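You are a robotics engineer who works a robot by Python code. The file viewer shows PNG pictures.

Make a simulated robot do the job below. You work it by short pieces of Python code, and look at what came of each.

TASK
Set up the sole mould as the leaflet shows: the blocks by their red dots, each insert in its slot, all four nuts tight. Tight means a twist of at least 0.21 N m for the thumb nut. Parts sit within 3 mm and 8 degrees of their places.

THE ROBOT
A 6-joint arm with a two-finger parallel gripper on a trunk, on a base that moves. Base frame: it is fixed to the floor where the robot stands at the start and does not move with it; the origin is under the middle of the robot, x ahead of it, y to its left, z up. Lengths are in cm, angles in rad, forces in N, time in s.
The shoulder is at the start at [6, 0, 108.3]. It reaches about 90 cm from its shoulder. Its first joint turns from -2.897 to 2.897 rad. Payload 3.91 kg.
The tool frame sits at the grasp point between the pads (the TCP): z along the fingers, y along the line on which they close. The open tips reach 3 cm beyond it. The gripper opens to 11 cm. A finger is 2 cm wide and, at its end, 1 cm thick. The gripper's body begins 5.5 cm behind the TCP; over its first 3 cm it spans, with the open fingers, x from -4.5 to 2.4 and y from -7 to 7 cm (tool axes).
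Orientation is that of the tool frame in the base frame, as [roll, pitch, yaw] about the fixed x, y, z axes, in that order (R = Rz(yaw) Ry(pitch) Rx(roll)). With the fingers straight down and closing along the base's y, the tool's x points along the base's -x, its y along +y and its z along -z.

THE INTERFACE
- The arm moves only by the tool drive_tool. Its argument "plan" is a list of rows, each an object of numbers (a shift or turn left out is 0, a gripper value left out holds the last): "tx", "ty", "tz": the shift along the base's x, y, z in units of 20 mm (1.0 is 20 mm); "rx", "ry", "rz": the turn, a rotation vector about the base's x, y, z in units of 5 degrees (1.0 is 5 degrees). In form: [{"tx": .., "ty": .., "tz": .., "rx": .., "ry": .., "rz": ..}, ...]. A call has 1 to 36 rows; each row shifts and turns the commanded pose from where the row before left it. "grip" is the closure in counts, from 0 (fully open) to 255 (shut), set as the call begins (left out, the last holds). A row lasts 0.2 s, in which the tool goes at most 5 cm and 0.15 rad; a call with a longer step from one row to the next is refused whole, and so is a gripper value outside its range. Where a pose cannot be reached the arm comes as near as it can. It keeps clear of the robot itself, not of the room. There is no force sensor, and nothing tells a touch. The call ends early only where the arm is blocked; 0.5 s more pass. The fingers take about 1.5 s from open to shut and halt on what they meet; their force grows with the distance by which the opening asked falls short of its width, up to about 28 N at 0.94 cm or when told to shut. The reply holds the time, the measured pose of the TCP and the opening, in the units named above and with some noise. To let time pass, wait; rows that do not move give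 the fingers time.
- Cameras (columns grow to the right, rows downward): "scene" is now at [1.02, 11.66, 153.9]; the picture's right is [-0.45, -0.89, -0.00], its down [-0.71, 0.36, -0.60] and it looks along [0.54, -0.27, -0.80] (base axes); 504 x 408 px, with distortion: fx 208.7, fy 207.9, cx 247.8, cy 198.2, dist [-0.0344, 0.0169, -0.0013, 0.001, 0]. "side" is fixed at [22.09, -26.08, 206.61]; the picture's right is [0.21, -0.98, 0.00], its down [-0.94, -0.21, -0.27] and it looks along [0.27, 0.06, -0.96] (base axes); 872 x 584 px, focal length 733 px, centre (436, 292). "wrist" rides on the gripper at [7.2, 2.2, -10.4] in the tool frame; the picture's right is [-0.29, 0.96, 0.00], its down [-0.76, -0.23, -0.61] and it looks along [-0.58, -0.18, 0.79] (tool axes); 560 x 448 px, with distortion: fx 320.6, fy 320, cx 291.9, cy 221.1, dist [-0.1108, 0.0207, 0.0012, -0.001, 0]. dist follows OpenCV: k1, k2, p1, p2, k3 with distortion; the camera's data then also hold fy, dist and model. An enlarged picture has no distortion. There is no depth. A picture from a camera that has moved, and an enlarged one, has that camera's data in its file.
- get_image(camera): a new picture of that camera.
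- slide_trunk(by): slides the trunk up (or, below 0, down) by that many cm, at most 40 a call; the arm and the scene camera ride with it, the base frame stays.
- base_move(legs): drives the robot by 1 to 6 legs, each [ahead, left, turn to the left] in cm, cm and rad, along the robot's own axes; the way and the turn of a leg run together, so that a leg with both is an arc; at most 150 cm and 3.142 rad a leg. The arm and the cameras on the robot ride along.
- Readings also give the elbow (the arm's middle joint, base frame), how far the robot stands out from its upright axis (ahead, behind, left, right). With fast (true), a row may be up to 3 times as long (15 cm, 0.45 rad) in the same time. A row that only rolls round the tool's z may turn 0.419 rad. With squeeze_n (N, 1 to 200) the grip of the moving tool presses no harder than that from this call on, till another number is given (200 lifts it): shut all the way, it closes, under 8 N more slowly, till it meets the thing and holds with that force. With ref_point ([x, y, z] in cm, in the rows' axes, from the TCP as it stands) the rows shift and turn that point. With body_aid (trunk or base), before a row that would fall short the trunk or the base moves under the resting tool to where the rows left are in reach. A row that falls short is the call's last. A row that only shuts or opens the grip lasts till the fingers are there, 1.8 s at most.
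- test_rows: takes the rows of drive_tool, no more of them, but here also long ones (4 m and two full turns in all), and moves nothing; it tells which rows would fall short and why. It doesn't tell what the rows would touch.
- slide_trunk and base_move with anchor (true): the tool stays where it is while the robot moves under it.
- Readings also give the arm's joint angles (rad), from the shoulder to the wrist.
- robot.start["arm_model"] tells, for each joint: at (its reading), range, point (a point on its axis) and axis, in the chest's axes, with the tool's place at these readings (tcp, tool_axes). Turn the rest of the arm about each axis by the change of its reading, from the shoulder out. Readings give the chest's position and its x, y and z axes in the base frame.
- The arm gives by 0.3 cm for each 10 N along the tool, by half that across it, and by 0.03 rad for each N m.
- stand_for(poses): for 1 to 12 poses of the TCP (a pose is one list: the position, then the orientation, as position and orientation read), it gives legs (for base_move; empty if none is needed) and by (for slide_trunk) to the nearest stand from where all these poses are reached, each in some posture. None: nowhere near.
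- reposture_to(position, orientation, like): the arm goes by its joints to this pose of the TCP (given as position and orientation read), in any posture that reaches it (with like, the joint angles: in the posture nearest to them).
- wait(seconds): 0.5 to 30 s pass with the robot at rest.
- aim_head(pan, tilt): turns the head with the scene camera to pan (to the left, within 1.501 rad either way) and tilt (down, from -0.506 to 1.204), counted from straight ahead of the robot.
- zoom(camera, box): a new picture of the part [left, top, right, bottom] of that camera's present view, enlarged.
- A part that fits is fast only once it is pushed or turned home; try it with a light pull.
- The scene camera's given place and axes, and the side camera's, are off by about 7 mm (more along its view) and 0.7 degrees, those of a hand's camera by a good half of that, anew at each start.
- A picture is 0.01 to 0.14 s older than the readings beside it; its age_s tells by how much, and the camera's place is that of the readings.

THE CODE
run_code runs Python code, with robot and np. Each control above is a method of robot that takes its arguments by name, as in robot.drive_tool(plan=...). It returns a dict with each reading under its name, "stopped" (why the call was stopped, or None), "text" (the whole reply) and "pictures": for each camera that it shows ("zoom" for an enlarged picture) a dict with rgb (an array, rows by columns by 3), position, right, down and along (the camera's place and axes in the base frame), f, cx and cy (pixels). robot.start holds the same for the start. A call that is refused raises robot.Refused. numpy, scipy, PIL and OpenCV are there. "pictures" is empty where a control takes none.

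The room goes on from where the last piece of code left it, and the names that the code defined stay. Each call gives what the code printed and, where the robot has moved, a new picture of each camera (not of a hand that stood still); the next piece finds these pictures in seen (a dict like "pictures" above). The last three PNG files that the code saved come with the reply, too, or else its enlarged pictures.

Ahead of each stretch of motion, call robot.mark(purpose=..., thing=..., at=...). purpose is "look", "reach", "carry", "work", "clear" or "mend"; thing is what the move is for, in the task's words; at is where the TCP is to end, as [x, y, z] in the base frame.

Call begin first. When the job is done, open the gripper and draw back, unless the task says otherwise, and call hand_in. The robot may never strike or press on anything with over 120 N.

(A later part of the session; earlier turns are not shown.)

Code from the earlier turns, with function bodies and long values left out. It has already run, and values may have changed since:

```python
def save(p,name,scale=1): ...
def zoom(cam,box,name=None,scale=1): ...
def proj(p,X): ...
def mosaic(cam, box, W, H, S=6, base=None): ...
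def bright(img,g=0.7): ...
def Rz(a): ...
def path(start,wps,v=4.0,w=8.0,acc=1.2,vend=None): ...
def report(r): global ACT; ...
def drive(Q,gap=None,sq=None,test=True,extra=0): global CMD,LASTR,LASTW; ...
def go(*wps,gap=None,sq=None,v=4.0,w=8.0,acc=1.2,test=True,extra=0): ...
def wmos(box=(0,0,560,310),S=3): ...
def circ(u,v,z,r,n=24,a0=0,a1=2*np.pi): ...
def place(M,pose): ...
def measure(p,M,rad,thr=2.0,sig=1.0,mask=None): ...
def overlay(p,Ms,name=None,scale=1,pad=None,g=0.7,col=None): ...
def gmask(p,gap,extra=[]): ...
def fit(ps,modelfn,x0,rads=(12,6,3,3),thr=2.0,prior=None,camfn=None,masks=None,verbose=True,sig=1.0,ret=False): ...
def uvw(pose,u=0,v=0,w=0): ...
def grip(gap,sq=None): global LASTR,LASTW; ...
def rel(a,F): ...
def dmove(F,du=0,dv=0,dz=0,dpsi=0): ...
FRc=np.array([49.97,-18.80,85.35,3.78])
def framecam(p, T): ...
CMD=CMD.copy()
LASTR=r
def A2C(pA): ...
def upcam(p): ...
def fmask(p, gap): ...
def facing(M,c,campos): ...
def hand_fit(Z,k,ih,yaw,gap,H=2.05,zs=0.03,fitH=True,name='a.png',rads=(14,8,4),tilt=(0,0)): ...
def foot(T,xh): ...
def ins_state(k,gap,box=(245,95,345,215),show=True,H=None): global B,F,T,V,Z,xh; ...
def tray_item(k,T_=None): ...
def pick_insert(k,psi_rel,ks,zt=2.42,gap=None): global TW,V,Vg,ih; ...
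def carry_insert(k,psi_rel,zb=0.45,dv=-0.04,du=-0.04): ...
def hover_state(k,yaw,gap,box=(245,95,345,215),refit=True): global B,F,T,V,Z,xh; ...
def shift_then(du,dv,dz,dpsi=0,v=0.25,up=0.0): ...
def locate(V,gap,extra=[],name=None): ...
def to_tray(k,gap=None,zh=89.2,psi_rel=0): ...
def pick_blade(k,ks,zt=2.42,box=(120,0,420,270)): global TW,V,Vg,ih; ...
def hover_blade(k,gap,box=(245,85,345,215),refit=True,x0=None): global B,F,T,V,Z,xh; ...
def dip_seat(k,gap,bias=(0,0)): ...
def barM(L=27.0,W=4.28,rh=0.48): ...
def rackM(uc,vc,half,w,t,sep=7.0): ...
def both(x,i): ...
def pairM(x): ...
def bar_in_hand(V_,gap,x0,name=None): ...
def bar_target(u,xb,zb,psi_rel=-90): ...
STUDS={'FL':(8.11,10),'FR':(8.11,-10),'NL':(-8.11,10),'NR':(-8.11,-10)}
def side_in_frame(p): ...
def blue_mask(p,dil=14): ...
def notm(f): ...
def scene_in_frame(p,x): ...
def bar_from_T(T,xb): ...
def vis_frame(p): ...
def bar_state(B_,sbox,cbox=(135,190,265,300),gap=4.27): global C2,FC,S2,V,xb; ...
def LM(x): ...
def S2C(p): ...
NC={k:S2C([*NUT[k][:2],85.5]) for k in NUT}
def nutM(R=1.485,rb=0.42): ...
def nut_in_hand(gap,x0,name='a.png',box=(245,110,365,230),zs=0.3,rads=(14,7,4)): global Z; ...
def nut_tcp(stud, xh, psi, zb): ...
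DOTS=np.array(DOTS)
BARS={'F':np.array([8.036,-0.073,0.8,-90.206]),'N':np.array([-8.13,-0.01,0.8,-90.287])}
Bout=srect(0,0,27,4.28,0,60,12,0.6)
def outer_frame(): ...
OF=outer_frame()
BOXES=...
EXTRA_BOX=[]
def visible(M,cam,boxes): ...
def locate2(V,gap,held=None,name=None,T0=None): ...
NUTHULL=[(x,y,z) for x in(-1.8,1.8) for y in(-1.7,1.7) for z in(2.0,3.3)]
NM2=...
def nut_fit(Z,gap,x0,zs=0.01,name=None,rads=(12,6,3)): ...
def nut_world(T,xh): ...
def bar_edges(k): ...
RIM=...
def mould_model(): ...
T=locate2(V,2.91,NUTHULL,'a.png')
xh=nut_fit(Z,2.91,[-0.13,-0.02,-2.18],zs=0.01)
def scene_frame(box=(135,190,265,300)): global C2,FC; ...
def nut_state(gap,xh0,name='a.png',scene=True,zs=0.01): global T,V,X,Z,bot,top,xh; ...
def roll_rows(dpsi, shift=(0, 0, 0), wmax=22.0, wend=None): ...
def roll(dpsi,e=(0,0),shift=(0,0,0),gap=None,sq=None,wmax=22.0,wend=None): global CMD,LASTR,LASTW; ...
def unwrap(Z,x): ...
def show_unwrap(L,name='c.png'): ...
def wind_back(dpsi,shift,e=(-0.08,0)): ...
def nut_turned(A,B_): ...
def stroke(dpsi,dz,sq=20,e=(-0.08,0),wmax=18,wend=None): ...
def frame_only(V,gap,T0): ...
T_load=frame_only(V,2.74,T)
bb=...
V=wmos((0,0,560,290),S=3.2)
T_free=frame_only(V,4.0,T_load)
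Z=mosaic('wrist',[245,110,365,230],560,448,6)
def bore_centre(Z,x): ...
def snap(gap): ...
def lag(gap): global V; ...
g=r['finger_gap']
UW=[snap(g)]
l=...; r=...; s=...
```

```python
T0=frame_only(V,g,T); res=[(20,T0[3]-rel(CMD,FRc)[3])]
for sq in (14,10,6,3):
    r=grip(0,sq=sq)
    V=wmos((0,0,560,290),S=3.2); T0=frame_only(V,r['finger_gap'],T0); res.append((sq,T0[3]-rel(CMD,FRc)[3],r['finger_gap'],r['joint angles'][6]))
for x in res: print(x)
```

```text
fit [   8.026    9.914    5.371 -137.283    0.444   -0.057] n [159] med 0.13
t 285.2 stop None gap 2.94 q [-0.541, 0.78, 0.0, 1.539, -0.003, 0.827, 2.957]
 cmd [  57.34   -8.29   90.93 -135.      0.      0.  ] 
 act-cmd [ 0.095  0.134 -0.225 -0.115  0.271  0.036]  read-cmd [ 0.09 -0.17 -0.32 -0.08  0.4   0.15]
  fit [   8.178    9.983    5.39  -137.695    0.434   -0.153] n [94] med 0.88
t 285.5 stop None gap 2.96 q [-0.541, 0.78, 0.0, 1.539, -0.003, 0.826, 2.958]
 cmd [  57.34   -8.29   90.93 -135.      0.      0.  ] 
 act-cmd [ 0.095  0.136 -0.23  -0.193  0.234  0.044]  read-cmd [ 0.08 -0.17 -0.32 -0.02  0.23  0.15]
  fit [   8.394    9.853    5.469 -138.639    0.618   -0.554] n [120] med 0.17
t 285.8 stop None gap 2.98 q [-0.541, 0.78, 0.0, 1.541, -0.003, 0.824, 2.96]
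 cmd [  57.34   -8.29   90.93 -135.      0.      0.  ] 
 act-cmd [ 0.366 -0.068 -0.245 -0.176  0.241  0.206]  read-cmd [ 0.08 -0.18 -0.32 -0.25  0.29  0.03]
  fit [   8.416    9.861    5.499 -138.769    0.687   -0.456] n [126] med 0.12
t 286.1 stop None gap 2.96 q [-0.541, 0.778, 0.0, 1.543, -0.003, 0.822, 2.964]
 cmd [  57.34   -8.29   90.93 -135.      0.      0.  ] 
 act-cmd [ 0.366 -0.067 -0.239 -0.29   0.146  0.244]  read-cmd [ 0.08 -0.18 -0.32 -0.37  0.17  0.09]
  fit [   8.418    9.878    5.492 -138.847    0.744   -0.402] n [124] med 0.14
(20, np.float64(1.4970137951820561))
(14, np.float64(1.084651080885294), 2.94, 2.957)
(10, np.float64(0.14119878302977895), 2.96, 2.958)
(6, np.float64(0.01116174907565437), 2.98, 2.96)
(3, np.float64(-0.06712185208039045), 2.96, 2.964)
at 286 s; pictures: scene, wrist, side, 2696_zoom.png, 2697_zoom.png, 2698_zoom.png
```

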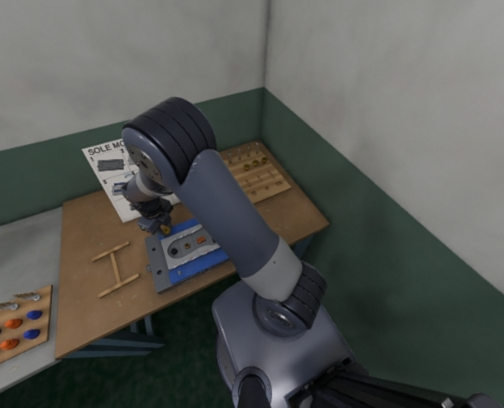

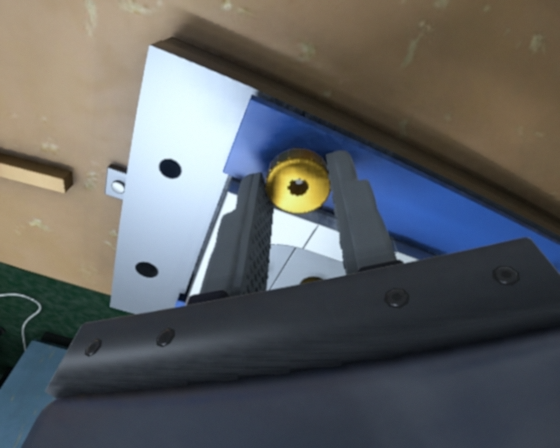

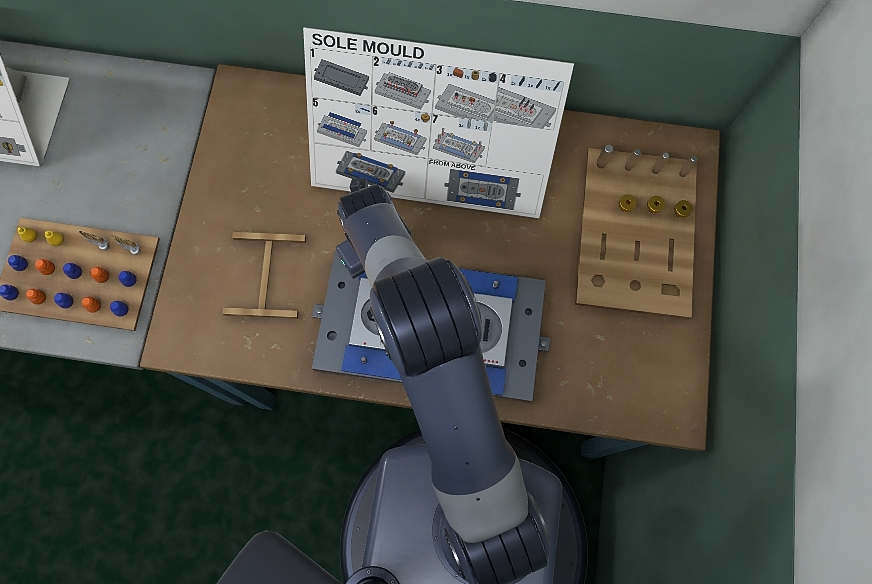

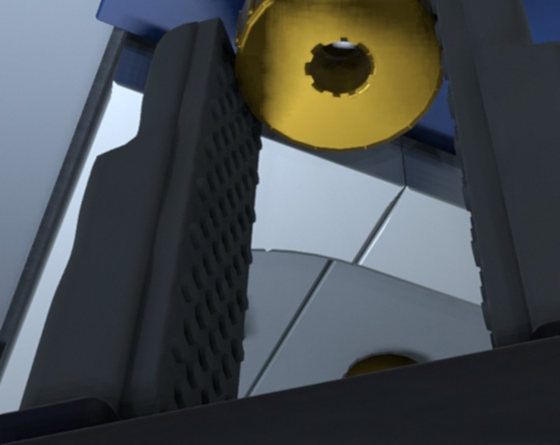

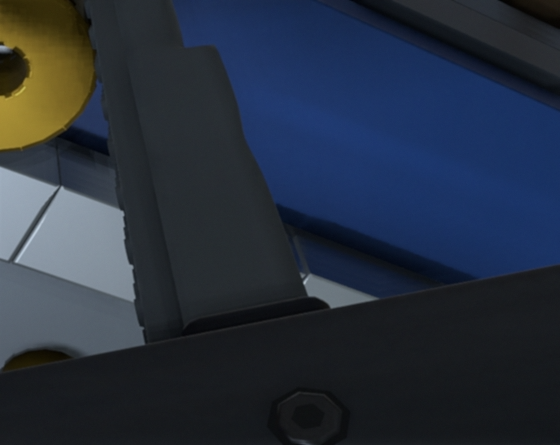

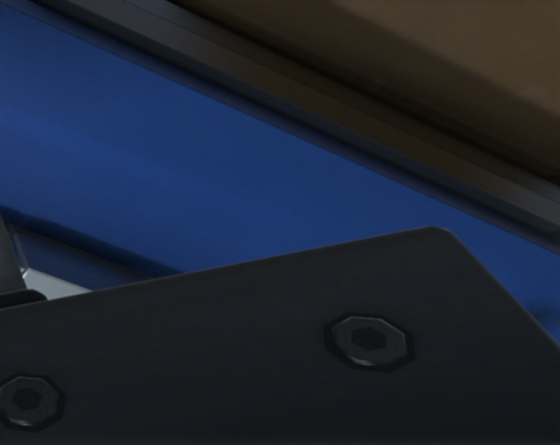

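```python
print({k:v.get('age_s') for k,v in LASTR['pictures'].items()}, robot.zoom(camera='wrist',box=[245,110,365,230])['pictures']['zoom'].get('age_s'))
wind_back(200,(0,0,0.0),e=(-0.08,0))
r=grip(0,sq=20); g=r['finger_gap']; UW=[snap(g)]
r=roll(-70,e=(-0.08,0),wmax=8.3)
UW.append(snap(r['finger_gap'])); s=nut_turned(*UW[-2:])
nut_state(g,xh,zs=0.05)
show_unwrap(UW)
```

```text
{} 0.134
t 286.7 stop None gap 3.96 q [-0.543, 0.777, 0.0, 1.546, -0.005, 0.82, 2.957]
 cmd [  57.34   -8.29   90.93 -135.      0.      0.  ] 
 act-cmd [ 0.059 -0.063 -0.128  0.006  0.133  0.189]  read-cmd [ 0.07 -0.22 -0.3   0.21  0.23  0.15]
t 289.8 stop None gap 3.96 q [-0.539, 0.777, 0.0, 1.546, 0.003, 0.81, -0.539]
 cmd [57.43 -8.16 90.93 65.    0.    0.  ] 
 act-cmd [ 0.017 -0.155 -0.193 -0.193  0.312 -0.144]  read-cmd [ 0.25 -0.16 -0.28 -0.05  0.46 -0.26]
 rows 13
t 290.5 stop None gap 2.76 q [-0.539, 0.778, 0.0, 1.543, 0.002, 0.813, -0.539]
 cmd [57.43 -8.16 90.93 65.    0.    0.  ] 
 act-cmd [ 0.074 -0.13  -0.232 -0.031  0.22  -0.204]  read-cmd [ 0.25 -0.16 -0.33 -0.05  0.23 -0.15]
  fit [-0.134  0.009 -2.065  0.154  0.072] n [78] med 0.71
t 292.9 stop None gap 2.93 q [-0.543, 0.778, 0.0, 1.541, -0.007, 0.82, 0.691]
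 cmd [57.48 -8.24 90.93 -5.    0.    0.  ] 
 act-cmd [-0.004  0.021 -0.159 -0.11   0.158 -0.227]  read-cmd [ 0.2  -0.08 -0.31 -0.02  0.23 -0.26]
 rows 10
  fit [-0.12   0.011 -2.096  0.135  0.075] n [84] med 0.47
  nut turned in hand: [(27.5, 0.48), (73.0, 0.36), (119.5, 0.35)]
  tool [ 8.136 10.03   5.405 -8.523  0.628 -0.388] inliers 222 of 349  true-cmd [-0.05  -0.017 -0.172  0.257  0.628 -0.388]
  fit [-0.12   0.011 -2.096  0.135  0.077] n [80] med 0.46
top [ 8.04  10.041  3.308] bot [ 8.058 10.025  0.928]
  fit [ 50.761 -20.609  84.708   3.092  -0.342   0.044] n [632] med 0.26
triangulated [ 8.072 10.024  3.215] [0.019 0.019]
at 293 s; pictures: scene, wrist, side, a.png, b.png, c.png
```

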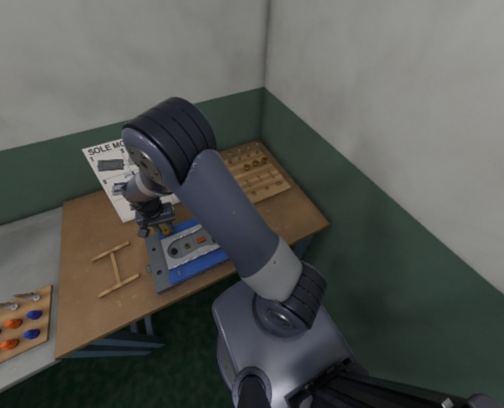

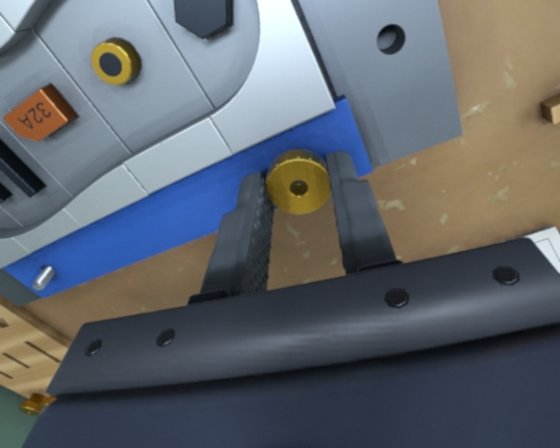

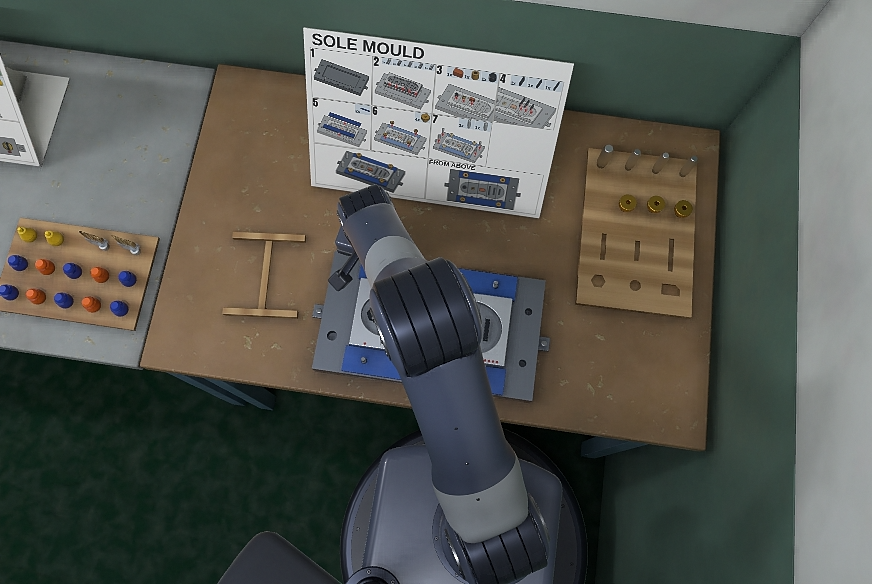

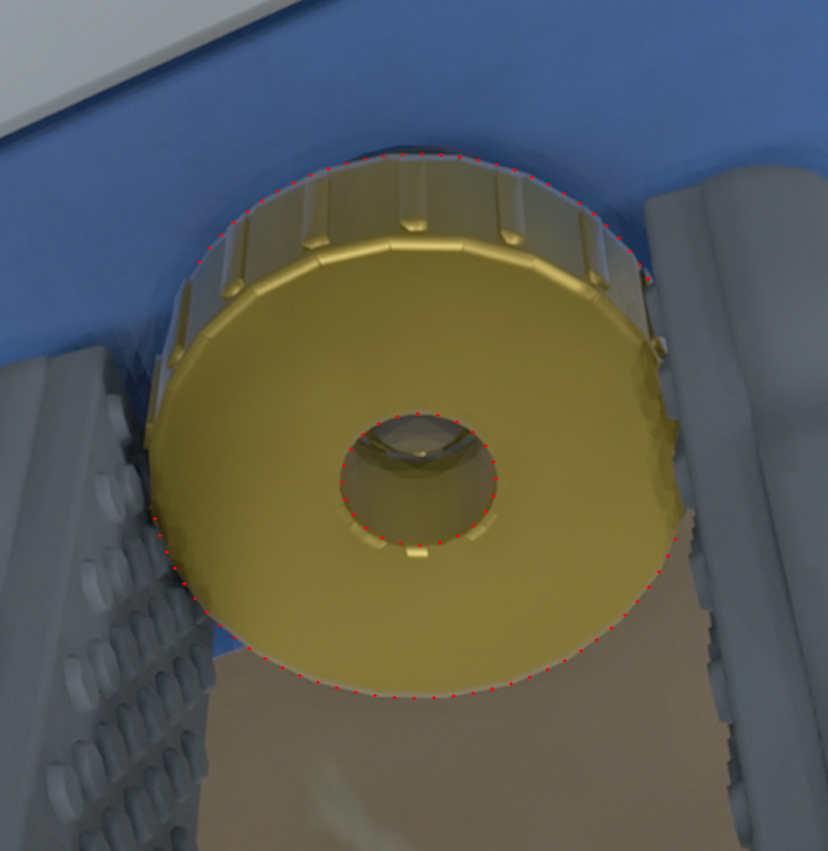

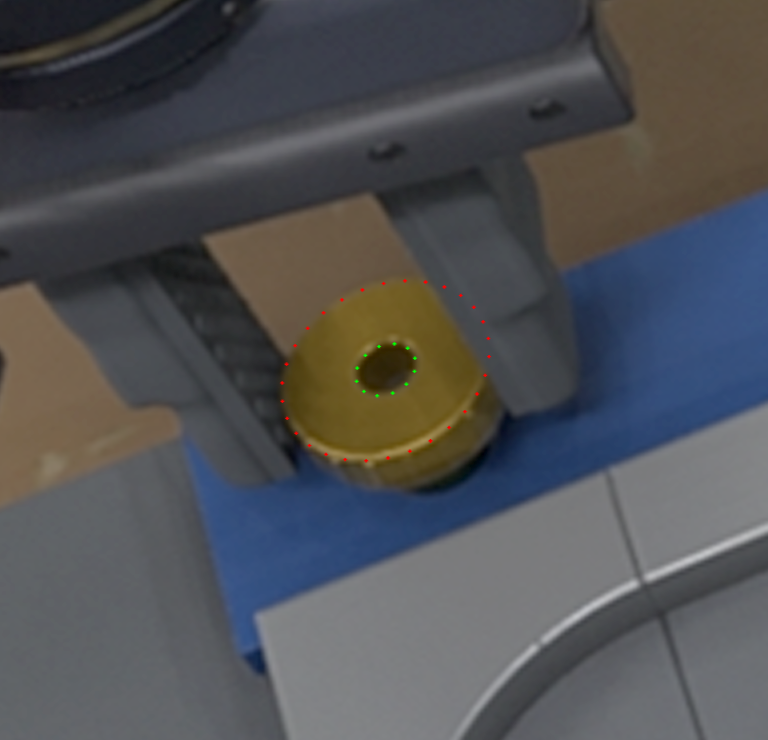

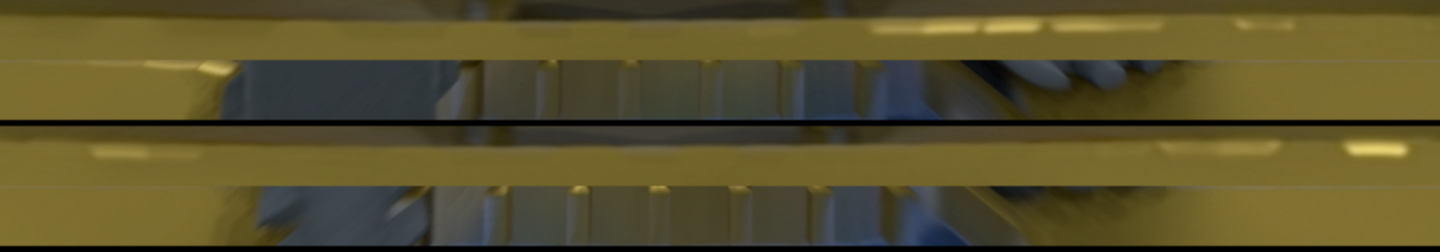

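```python
def settled_state(g):
    global LASTR,V,Z
    r=robot.wait(seconds=0.5); LASTR=r; report(r)
    V=wmos((0,0,560,290),S=3.2); Z=mosaic('wrist',[245,110,365,230],560,448,6)
    return locate2(V,g,NUTHULL),Z
T_a=T.copy(); Za=Z; z_a=CMD[2]; ca=bore_centre(Za,xh)
r=go(dmove(FRc,0,0,0.7),v=0.25,acc=0.2)
T_b,Zb=settled_state(g); cb=bore_centre(Zb,xh)
print('cmd rise',CMD[2]-z_a,'true rise',T_b[2]-T_a[2],'bore shift',cb-ca,'pull N',(CMD[2]-z_a-(T_b[2]-T_a[2]))/0.03)
save(np.hstack([bright(Za['rgb'][:780,:820],0.6),bright(Zb['rgb'][:780,:820],0.6)]),'a.png')
```

```text
t 294.2 stop None gap 2.97 q [-0.539, 0.771, 0.0, 1.541, -0.002, 0.826, 0.688]
 cmd [57.48 -8.24 91.63 -5.    0.    0.  ] 
 act-cmd [ 0.049 -0.129 -0.614 -0.256  0.089 -0.08 ]  read-cmd [ 0.21 -0.15 -0.73 -0.36  0.06 -0.03]
t 294.7 stop None gap 2.9 q [-0.538, 0.771, 0.0, 1.541, 0.0, 0.826, 0.688]
 cmd [57.48 -8.24 91.63 -5.    0.    0.  ] 
 act-cmd [ 0.058 -0.133 -0.586 -0.263  0.084 -0.043]  read-cmd [ 0.22 -0.15 -0.7  -0.36  0.06 -0.03]
  tool [ 8.161 10.009  5.723 -9.007  0.508 -0.155] inliers 227 of 350  true-cmd [-0.025 -0.038 -0.555 -0.227  0.508 -0.155]
cmd rise 0.7000000000000028 true rise 0.31762570958460135 bore shift [-0.05111493  0.00821438  0.        ] pull N 12.745809680513384
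at 295 s; pictures: scene, wrist, side, a.png
```

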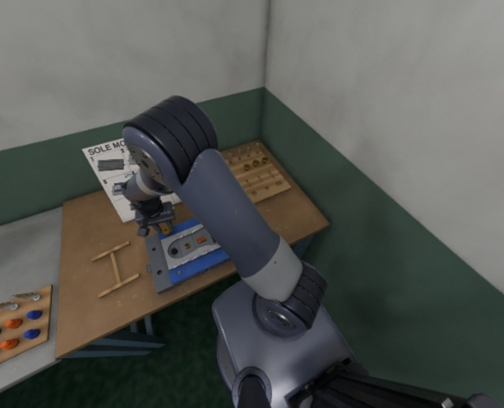

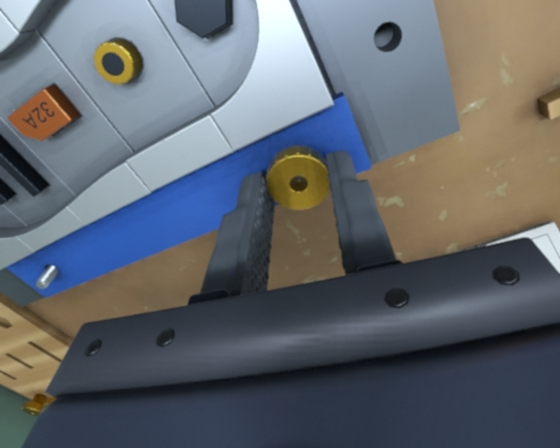

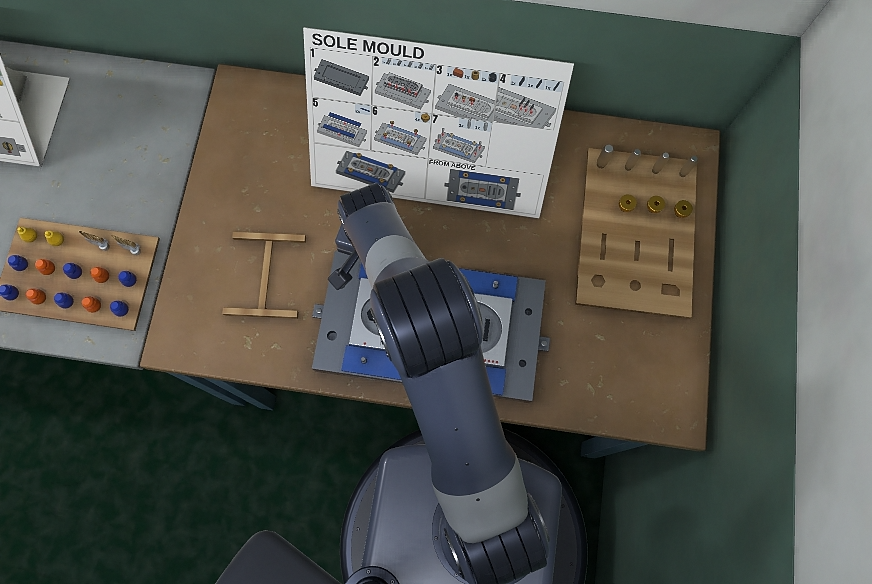

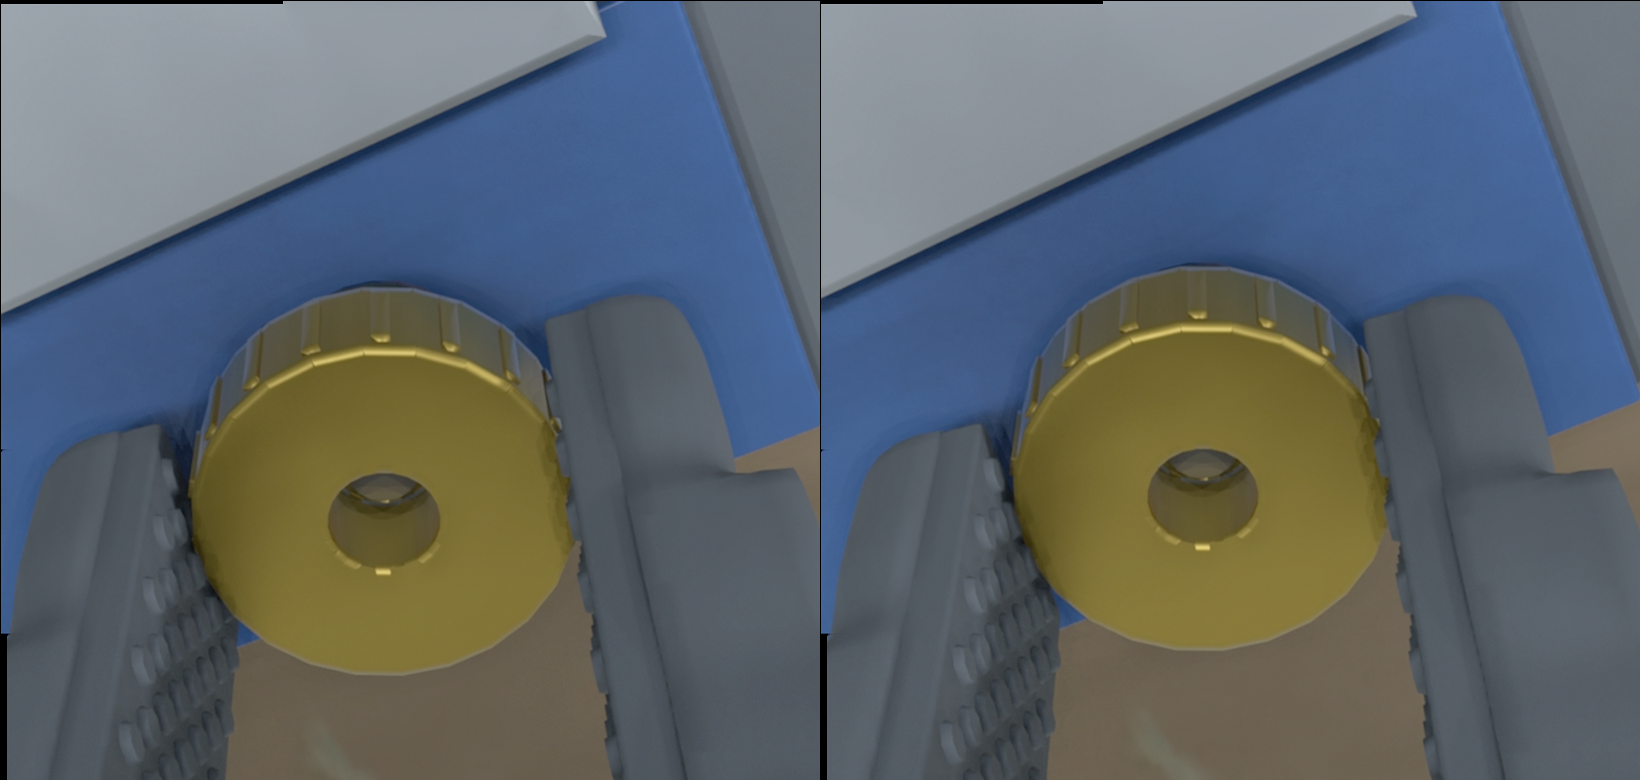

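```python
r=go(dmove(FRc,0,0,-0.42),v=0.25,acc=0.2,gap=0,sq=200); g=r['finger_gap']
xh=np.array([-0.12,0.01,-2.42,0,0])
UW=[snap(g)]; Za=mosaic('wrist',[245,110,365,230],560,448,6)
r=roll(-90,e=(-0.05,0),shift=(0,0,-0.1),wmax=8.3)
UW.append(snap(r['finger_gap'])); s=nut_turned(*UW[-2:]); Zb=mosaic('wrist',[245,110,365,230],560,448,6)
save(np.hstack([bright(Za['rgb'][200:780,100:720],0.6),bright(Zb['rgb'][200:780,100:720],0.6)]),'a.png')
show_unwrap(UW)
```

```text
t 295.5 stop None gap 2.92 q [-0.539, 0.773, 0.0, 1.539, 0.002, 0.827, 0.688]
 cmd [57.48 -8.24 91.21 -5.    0.    0.  ] 
 act-cmd [ 0.058 -0.126 -0.155 -0.312  0.033  0.027]  read-cmd [ 0.22 -0.15 -0.27 -0.36 -0.06  0.09]
  fit [-0.153  0.013 -2.411  0.06   0.03 ] n [84] med 0.39
t 298.4 stop None gap 2.9 q [-0.539, 0.778, 0.0, 1.538, -0.003, 0.829, 2.25]
 cmd [ 57.42  -8.28  91.11 -95.     0.     0.  ] 
 act-cmd [ 0.059 -0.014 -0.258  0.35   0.204 -0.116]  read-cmd [ 0.23 -0.19 -0.42  0.31  0.23 -0.09]
 rows 12
  fit [-0.157  0.009 -2.227  0.057  0.007] n [84] med 0.42
  nut turned in hand: [(-3.0, 0.45), (-154.5, 0.36), (159.5, 0.36)]
at 298 s; pictures: scene, wrist, side, a.png, c.png
```

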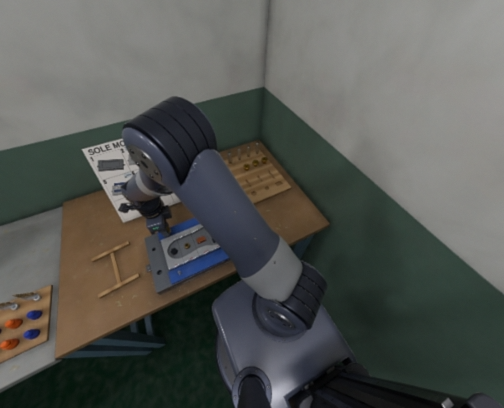

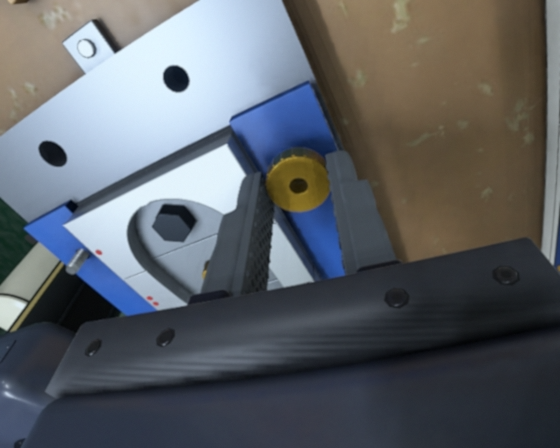

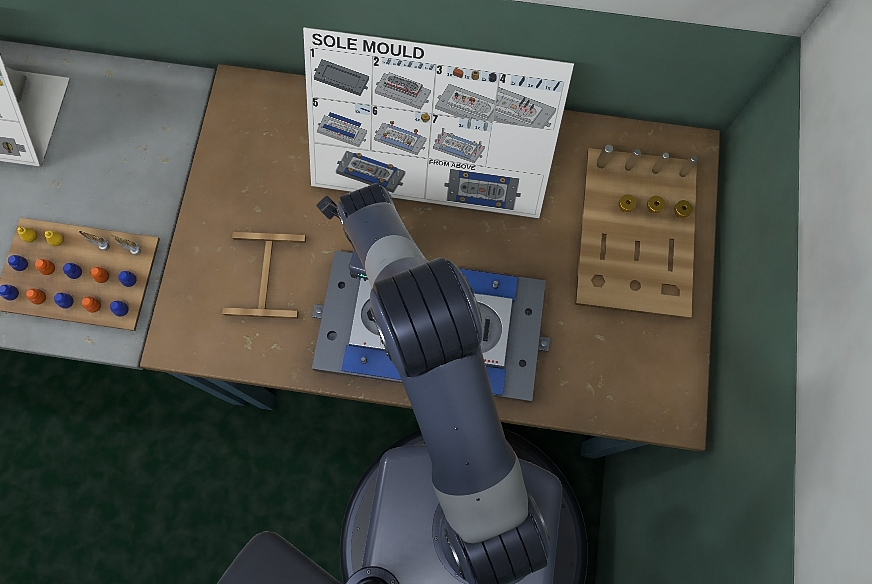

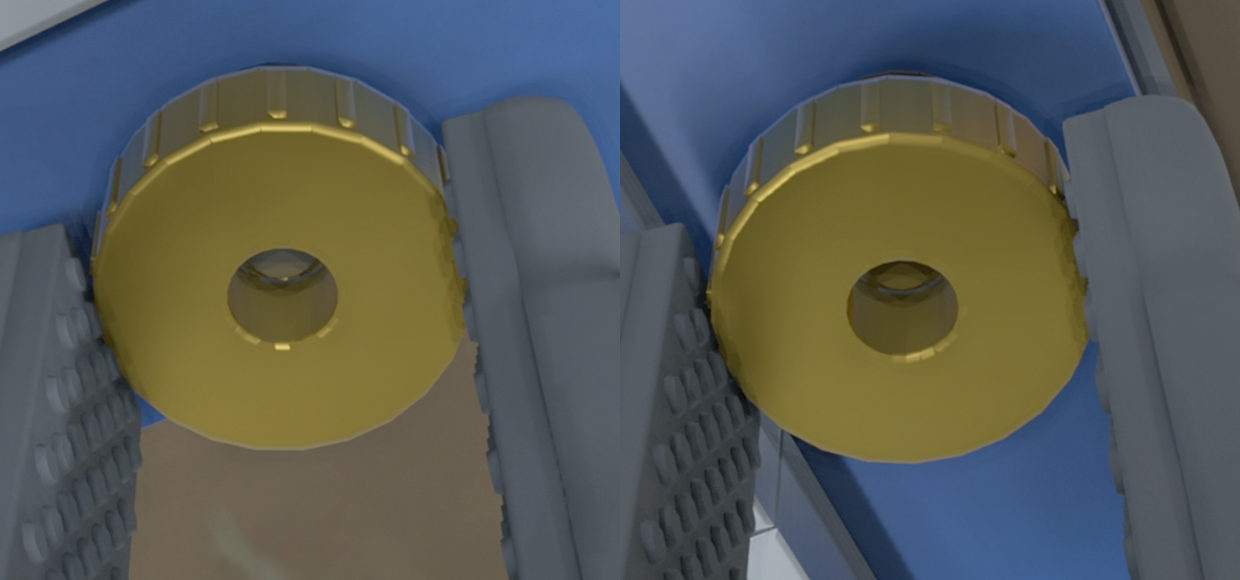

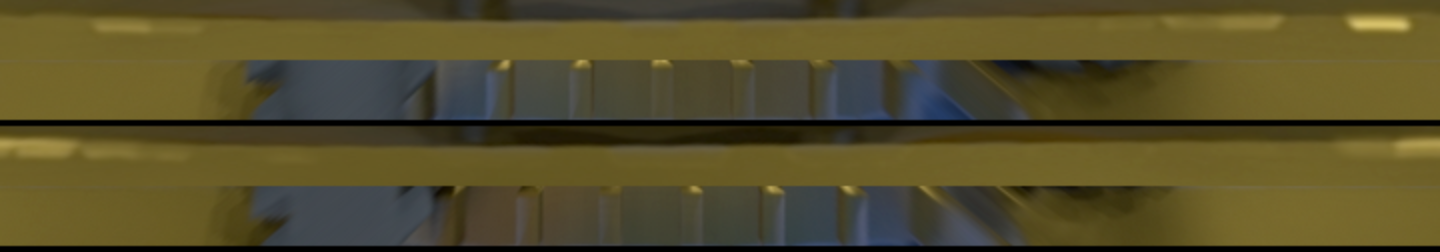

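```python
T_a,Za=settled_state(g); z_a=CMD[2]; xa_=nut_fit(Za,g,[-0.15,0,-2.23],zs=0.1); act_a=ACT.copy()
r=go(dmove(FRc,0,0,0.9),v=0.25,acc=0.2)
T_b,Zb=settled_state(g); xb_=nut_fit(Zb,g,[-0.15,0,-2.5],zs=0.2,rads=(25,12,6,3))
print('cmd rise',CMD[2]-z_a,'true rise',T_b[2]-T_a[2],'read rise',ACT[2]-act_a[2],'pull N',(CMD[2]-z_a-(T_b[2]-T_a[2]))/0.03)
save(np.hstack([bright(Za['rgb'][200:780,100:720],0.6),bright(Zb['rgb'][200:780,100:720],0.6)]),'a.png')
```

```text
t 298.9 stop None gap 2.9 q [-0.541, 0.778, 0.0, 1.538, -0.005, 0.829, 2.255]
 cmd [ 57.42  -8.28  91.11 -95.     0.     0.  ] 
 act-cmd [ 0.061 -0.011 -0.258  0.216  0.282 -0.121]  read-cmd [ 0.23 -0.19 -0.42  0.2   0.4  -0.03]
  tool [  8.114   9.913   5.498 -98.485   0.458  -0.288] inliers 213 of 267  true-cmd [-0.015 -0.092 -0.26   0.295  0.458 -0.288]
  fit [-0.166  0.01  -2.212  0.148  0.028] n [82] med 0.39
t 300.3 stop None gap 2.9 q [-0.541, 0.768, 0.0, 1.539, -0.005, 0.838, 2.258]
 cmd [ 57.42  -8.28  92.01 -95.     0.     0.  ] 
 act-cmd [ 0.229  0.053 -0.822 -0.049  0.328 -0.114]  read-cmd [ 0.22 -0.21 -0.83 -0.03  0.4  -0.21]
t 300.8 stop None gap 2.9 q [-0.541, 0.768, 0.0, 1.538, -0.003, 0.84, 2.258]
 cmd [ 57.42  -8.28  92.01 -95.     0.     0.  ] 
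 act-cmd [ 0.237  0.054 -0.802 -0.033  0.322 -0.139]  read-cmd [ 0.22 -0.21 -0.81  0.03  0.4  -0.21]
  tool [  8.112   9.908   5.881 -98.799   0.521  -0.387] inliers 217 of 279  true-cmd [-0.017 -0.097 -0.777 -0.019  0.521 -0.387]
  fit [-0.175  0.019 -2.607  0.127  0.041] n [84] med 0.51
cmd rise 0.9000000000000057 true rise 0.38311304395035695 read rise 0.3557929759247571 pull N 17.22956520165496
at 301 s; pictures: scene, wrist, side, a.png
```

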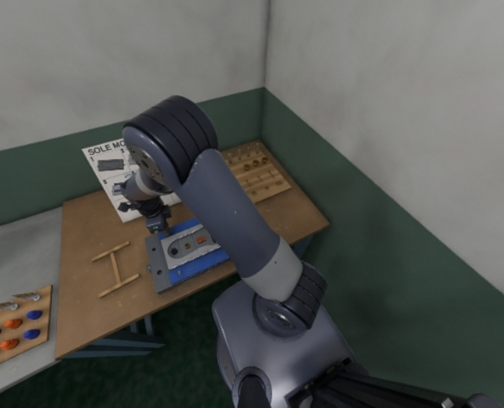

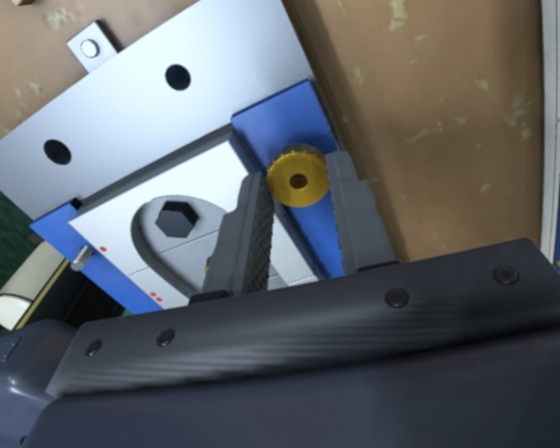

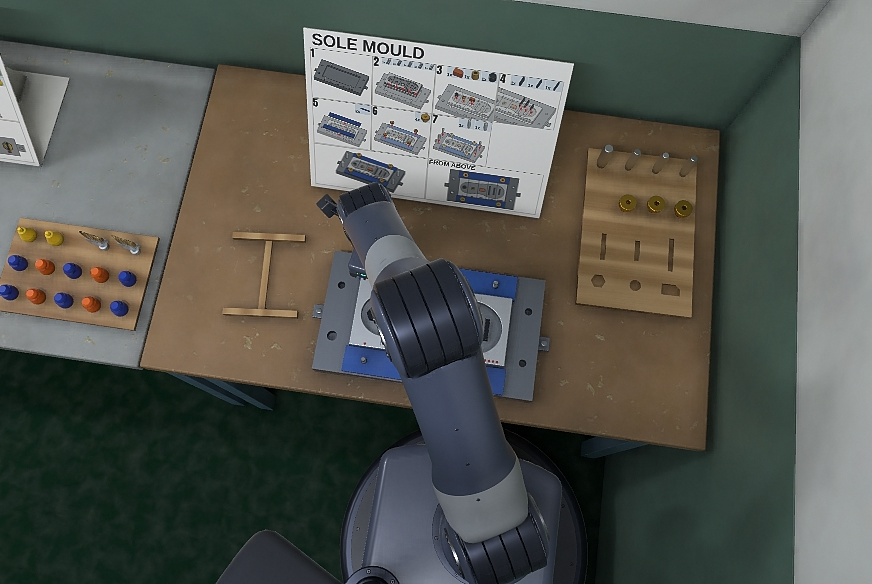

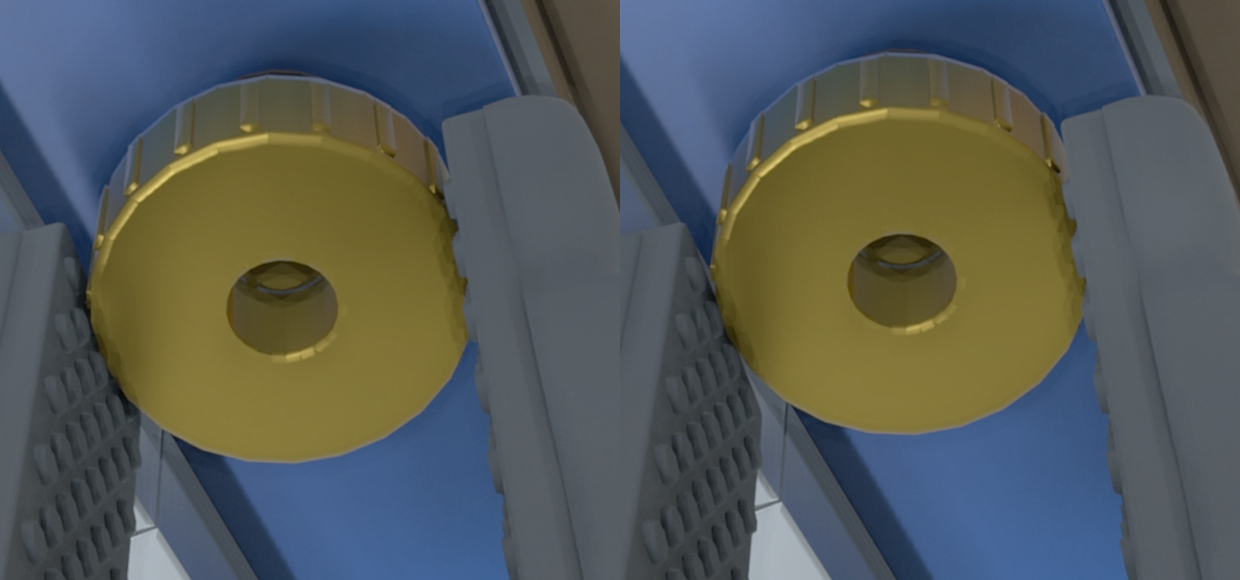

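```python
robot.mark(purpose="clear", thing="thumb nut", at=[CMD[0],CMD[1],94.0])
grip(4.4)
EXTRA_BOX.append(((8.11-1.5,10-1.5,0.8),(8.11+1.5,10+1.5,3.2)))
def to_nut(k,psi,via):
    n=NC[k]
    robot.mark(purpose="reach", thing="thumb nut", at=[round(n[0],2),round(n[1],2),87.8])
    d=np.array(via)-CMD[:2]; e=d/np.linalg.norm(d); p0=CMD[3]
    Q=path(CMD,[(CMD[0],CMD[1],CMD[2]+1.5),(*(CMD[:2]+3.5*e),94.6,p0+0.07*(psi-p0)),(*via,95.2,p0+0.55*(psi-p0)),(n[0]-3,n[1]+0.6,93.2,p0+0.97*(psi-p0)),(n[0],n[1]+0.12,90.4,psi)],v=4,w=8.3,acc=1.1); print(len(Q))
    return drive(Q,gap=4.4,extra=1)
r=to_nut(2,94,(64,-35))
V6=wmos((215,0,365,215),S=6); q=upcam(V6)
def nut_pair(V6,k,k2,psi,z0,gap=4.4,name='a.png'):
    q=upcam(V6); M=NM2.copy()
    if k2 is not None:
        dd=Rz(-np.radians(psi))@(NC[k2]-NC[k])
        mf=lambda x:np.vstack([place(NM2,[*x[:3],0]),place(np.vstack([circ(0,0,-0.02,1.49,36,np.radians(-17-100),np.radians(-17+100)),circ(0,0,-0.02,0.425,24)]),[*(x[:3]+Rz(np.radians(x[3]))@dd),0])])
    else: mf=lambda x:place(NM2,[*x[:3],0])
    x=fit(q,mf,[0,0,z0,0],rads=(25,14,7,4),thr=1.0,masks=[fmask(V6,gap)],prior=lambda x:[(x[2]-z0)/0.1,x[3]/0.3])
    overlay(q,[mf(x)],name,1.0,pad=100,g=0.6); return x
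x=nut_pair(V6,2,3,94,-4.7)
```

```text
t 301.6 stop None gap 4.39 q [-0.541, 0.761, 0.0, 1.532, -0.005, 0.853, 2.258]
 cmd [ 57.42  -8.28  92.01 -95.     0.     0.  ] 
 act-cmd [ 0.161 -0.049 -0.177 -0.057  0.389 -0.038]  read-cmd [ 0.35 -0.15 -0.37  0.03  0.4  -0.21]
29
t 308.5 stop None gap 4.39 q [0.29, 1.131, 0.0, 0.84, 0.003, 1.175, -1.873]
 cmd [ 79.15 -48.39  90.4   94.     0.     0.  ] 
 act-cmd [ 0.079 -0.132 -0.229 -0.291  0.108  0.069]  read-cmd [ 0.24 -0.07 -0.31 -0.17  0.11  0.09]
  fit [-0.078  0.068 -4.642  0.228] n [131] med 0.91
at 308 s; pictures: scene, wrist, side, a.png
```

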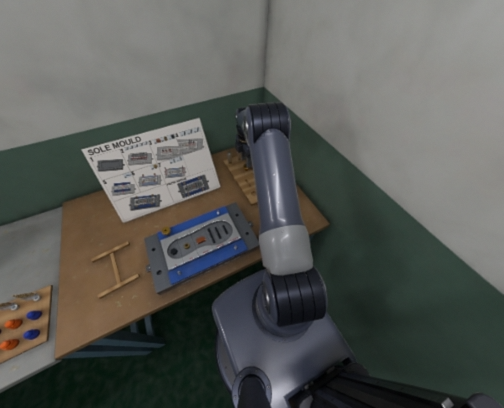

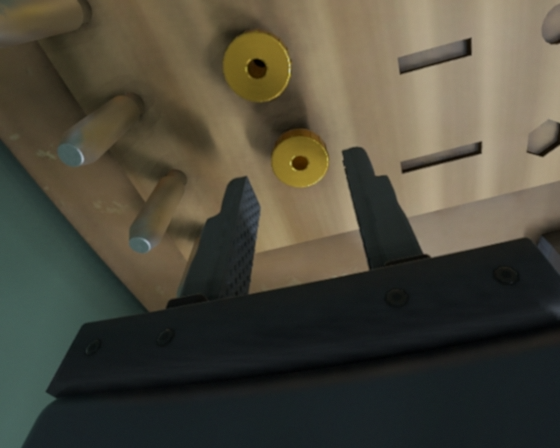

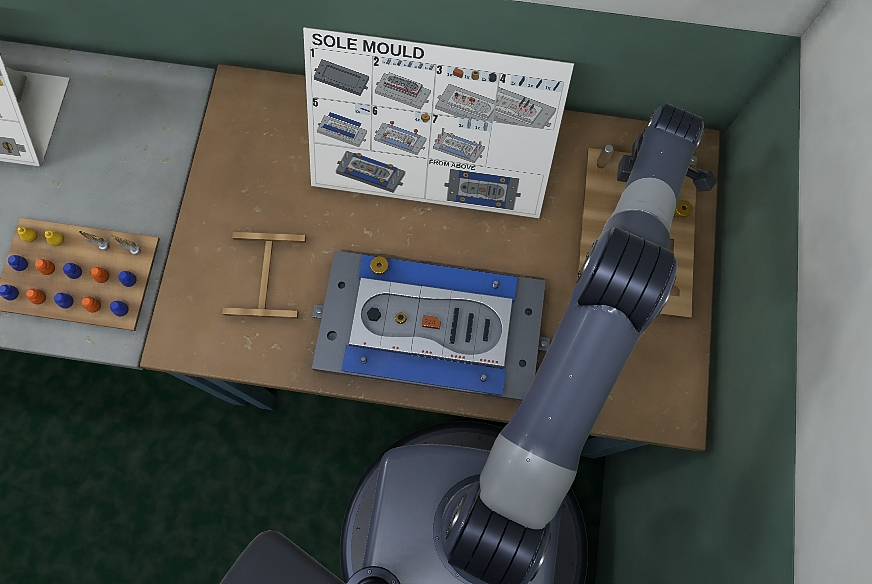

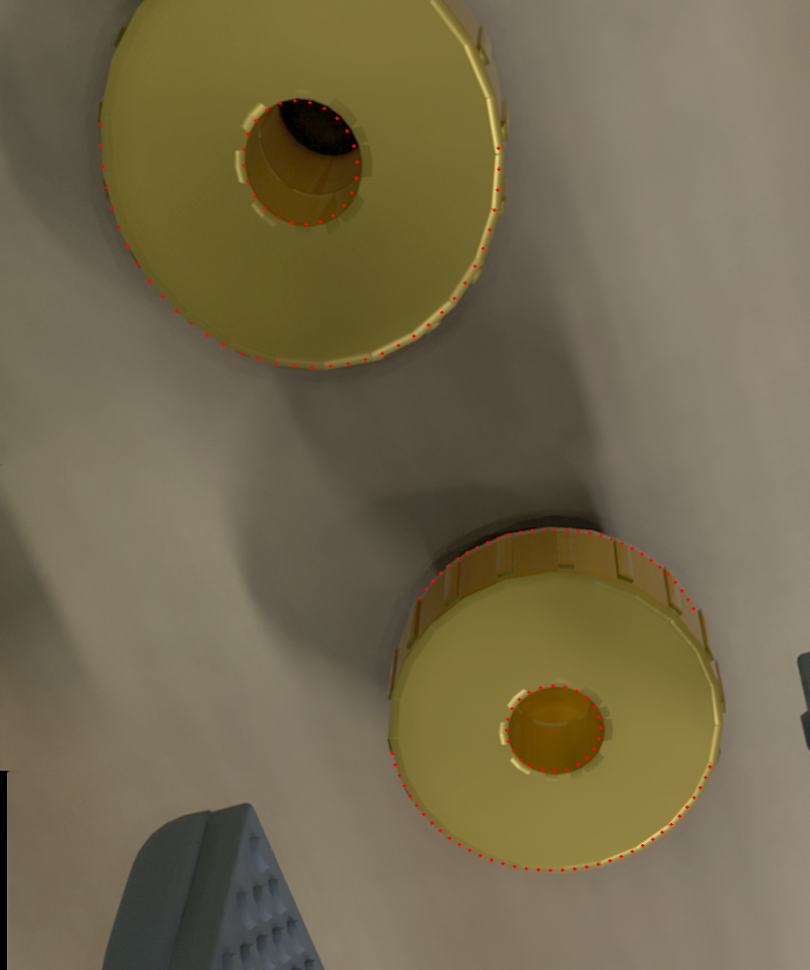

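```python
def pick_nut(k,k2,x,zt=2.15):
    global xh
    d=Rz(np.radians(CMD[3]))@np.array([x[0]+0.07,x[1],0]); tg=CMD.copy(); tg[:3]+=d; tg[2]+=x[2]+zt
    mid=tg.copy(); mid[2]=CMD[2]-0.35*(CMD[2]-tg[2])
    r=go(mid,tg,v=0.9,acc=0.45)
    V6=wmos((195,0,385,235),S=6); x2=nut_pair(V6,k,k2,CMD[3],-zt,name='c.png')
    assert abs(x2[0]+0.07)<0.22 and abs(x2[1])<0.25 and abs(x2[2]+zt)<0.25
    r=grip(0,sq=200); assert 2.7<r['finger_gap']<3.15
    Zs=mosaic('wrist',[245,110,365,230],560,448,6); xh=nut_fit(Zs,r['finger_gap'],[x2[0],0,x2[2]],zs=0.01); return r
def carry_nut(stud,psi,via,zb=2.75):
    u,v=STUDS[stud]; e=np.array([xh[0]+0.07,xh[1],xh[2]])
    tg=np.array([*(uvw(FRc,u+0.02,v+0.06,zb+2.4+0.17)-Rz(np.radians(psi))@e),psi,0,0])
    robot.mark(purpose="carry", thing="thumb nut", at=tg[:3].round(2).tolist())
    d=np.array(via)-CMD[:2]; e1=d/np.linalg.norm(d); d=tg[:2]-np.array(via); e2=d/np.linalg.norm(d); p0=CMD[3]
    Q=path(CMD,[(CMD[0],CMD[1],CMD[2]+2.2),(*(CMD[:2]+4*e1),93.6,p0+0.03*(psi-p0)),(*via,95.6,p0+0.45*(psi-p0)),(*(tg[:2]-3.5*e2),95.2,p0+0.94*(psi-p0)),(*(tg[:2]-0.15*e2),94.0,psi),tg],v=4,w=8.3,acc=1.1); print(len(Q))
    return drive(Q,extra=2)
r=pick_nut(2,3,x); XH=xh.copy()
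r=carry_nut('NR',182,(61,-40)); g=r['finger_gap']
nut_state(g,XH,scene=False)
T=locate2(V,g,NUTHULL,'b.png',T0=T)
C3=zoom('scene',[180,205,270,280]); save(bright(C3['rgb'],0.6),'c.png',2)
```

```text
t 309.8 stop None gap 4.39 q [0.291, 1.169, 0.0, 0.843, 0.003, 1.131, -1.874]
 cmd [ 79.08 -48.41  87.91  94.     0.     0.  ] 
 act-cmd [ 0.169 -0.027 -0.305 -0.096  0.143  0.13 ]  read-cmd [ 0.32 -0.07 -0.39 -0.17  0.11  0.09]
  fit [-0.03   0.037 -2.161  0.249] n [129] med 0.8
t 310.5 stop None gap 2.89 q [0.29, 1.173, 0.0, 0.836, 0.003, 1.136, -1.873]
 cmd [ 79.08 -48.41  87.91  94.     0.     0.  ] 
 act-cmd [ 0.324 -0.057 -0.237 -0.231  0.226  0.196]  read-cmd [ 0.38 -0.08 -0.42 -0.17  0.23  0.21]
  fit [-0.063 -0.036 -2.149 -0.083 -0.05 ] n [75] med 1.17
18
t 315.0 stop None gap 2.89 q [-0.143, 0.353, 0.0, 2.265, 0.0, 0.536, -2.981]
 cmd [ 42.56 -29.29  92.82 182.     0.     0.  ] 
 act-cmd [ 0.238 -0.153 -0.467  0.172  0.576  0.017]  read-cmd [ 0.37 -0.32 -0.44  0.23  0.57  0.03]
  tool [ -8.194 -10.132   7.183 178.461   0.757  -0.077] inliers 287 of 406  true-cmd [-0.11  -0.155 -0.286  0.241  0.757 -0.077]
  fit [-0.069 -0.013 -2.163  0.199  0.077] n [62] med 1.02
top [ -8.153 -10.117   5.019] bot [ -8.176 -10.117   2.639]
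  tool [ -8.192 -10.131   7.183 178.462   0.777  -0.073] inliers 287 of 404  true-cmd [-0.108 -0.155 -0.286  0.242  0.777 -0.073]
at 315 s; pictures: scene, wrist, side, a.png, b.png, c.png
```

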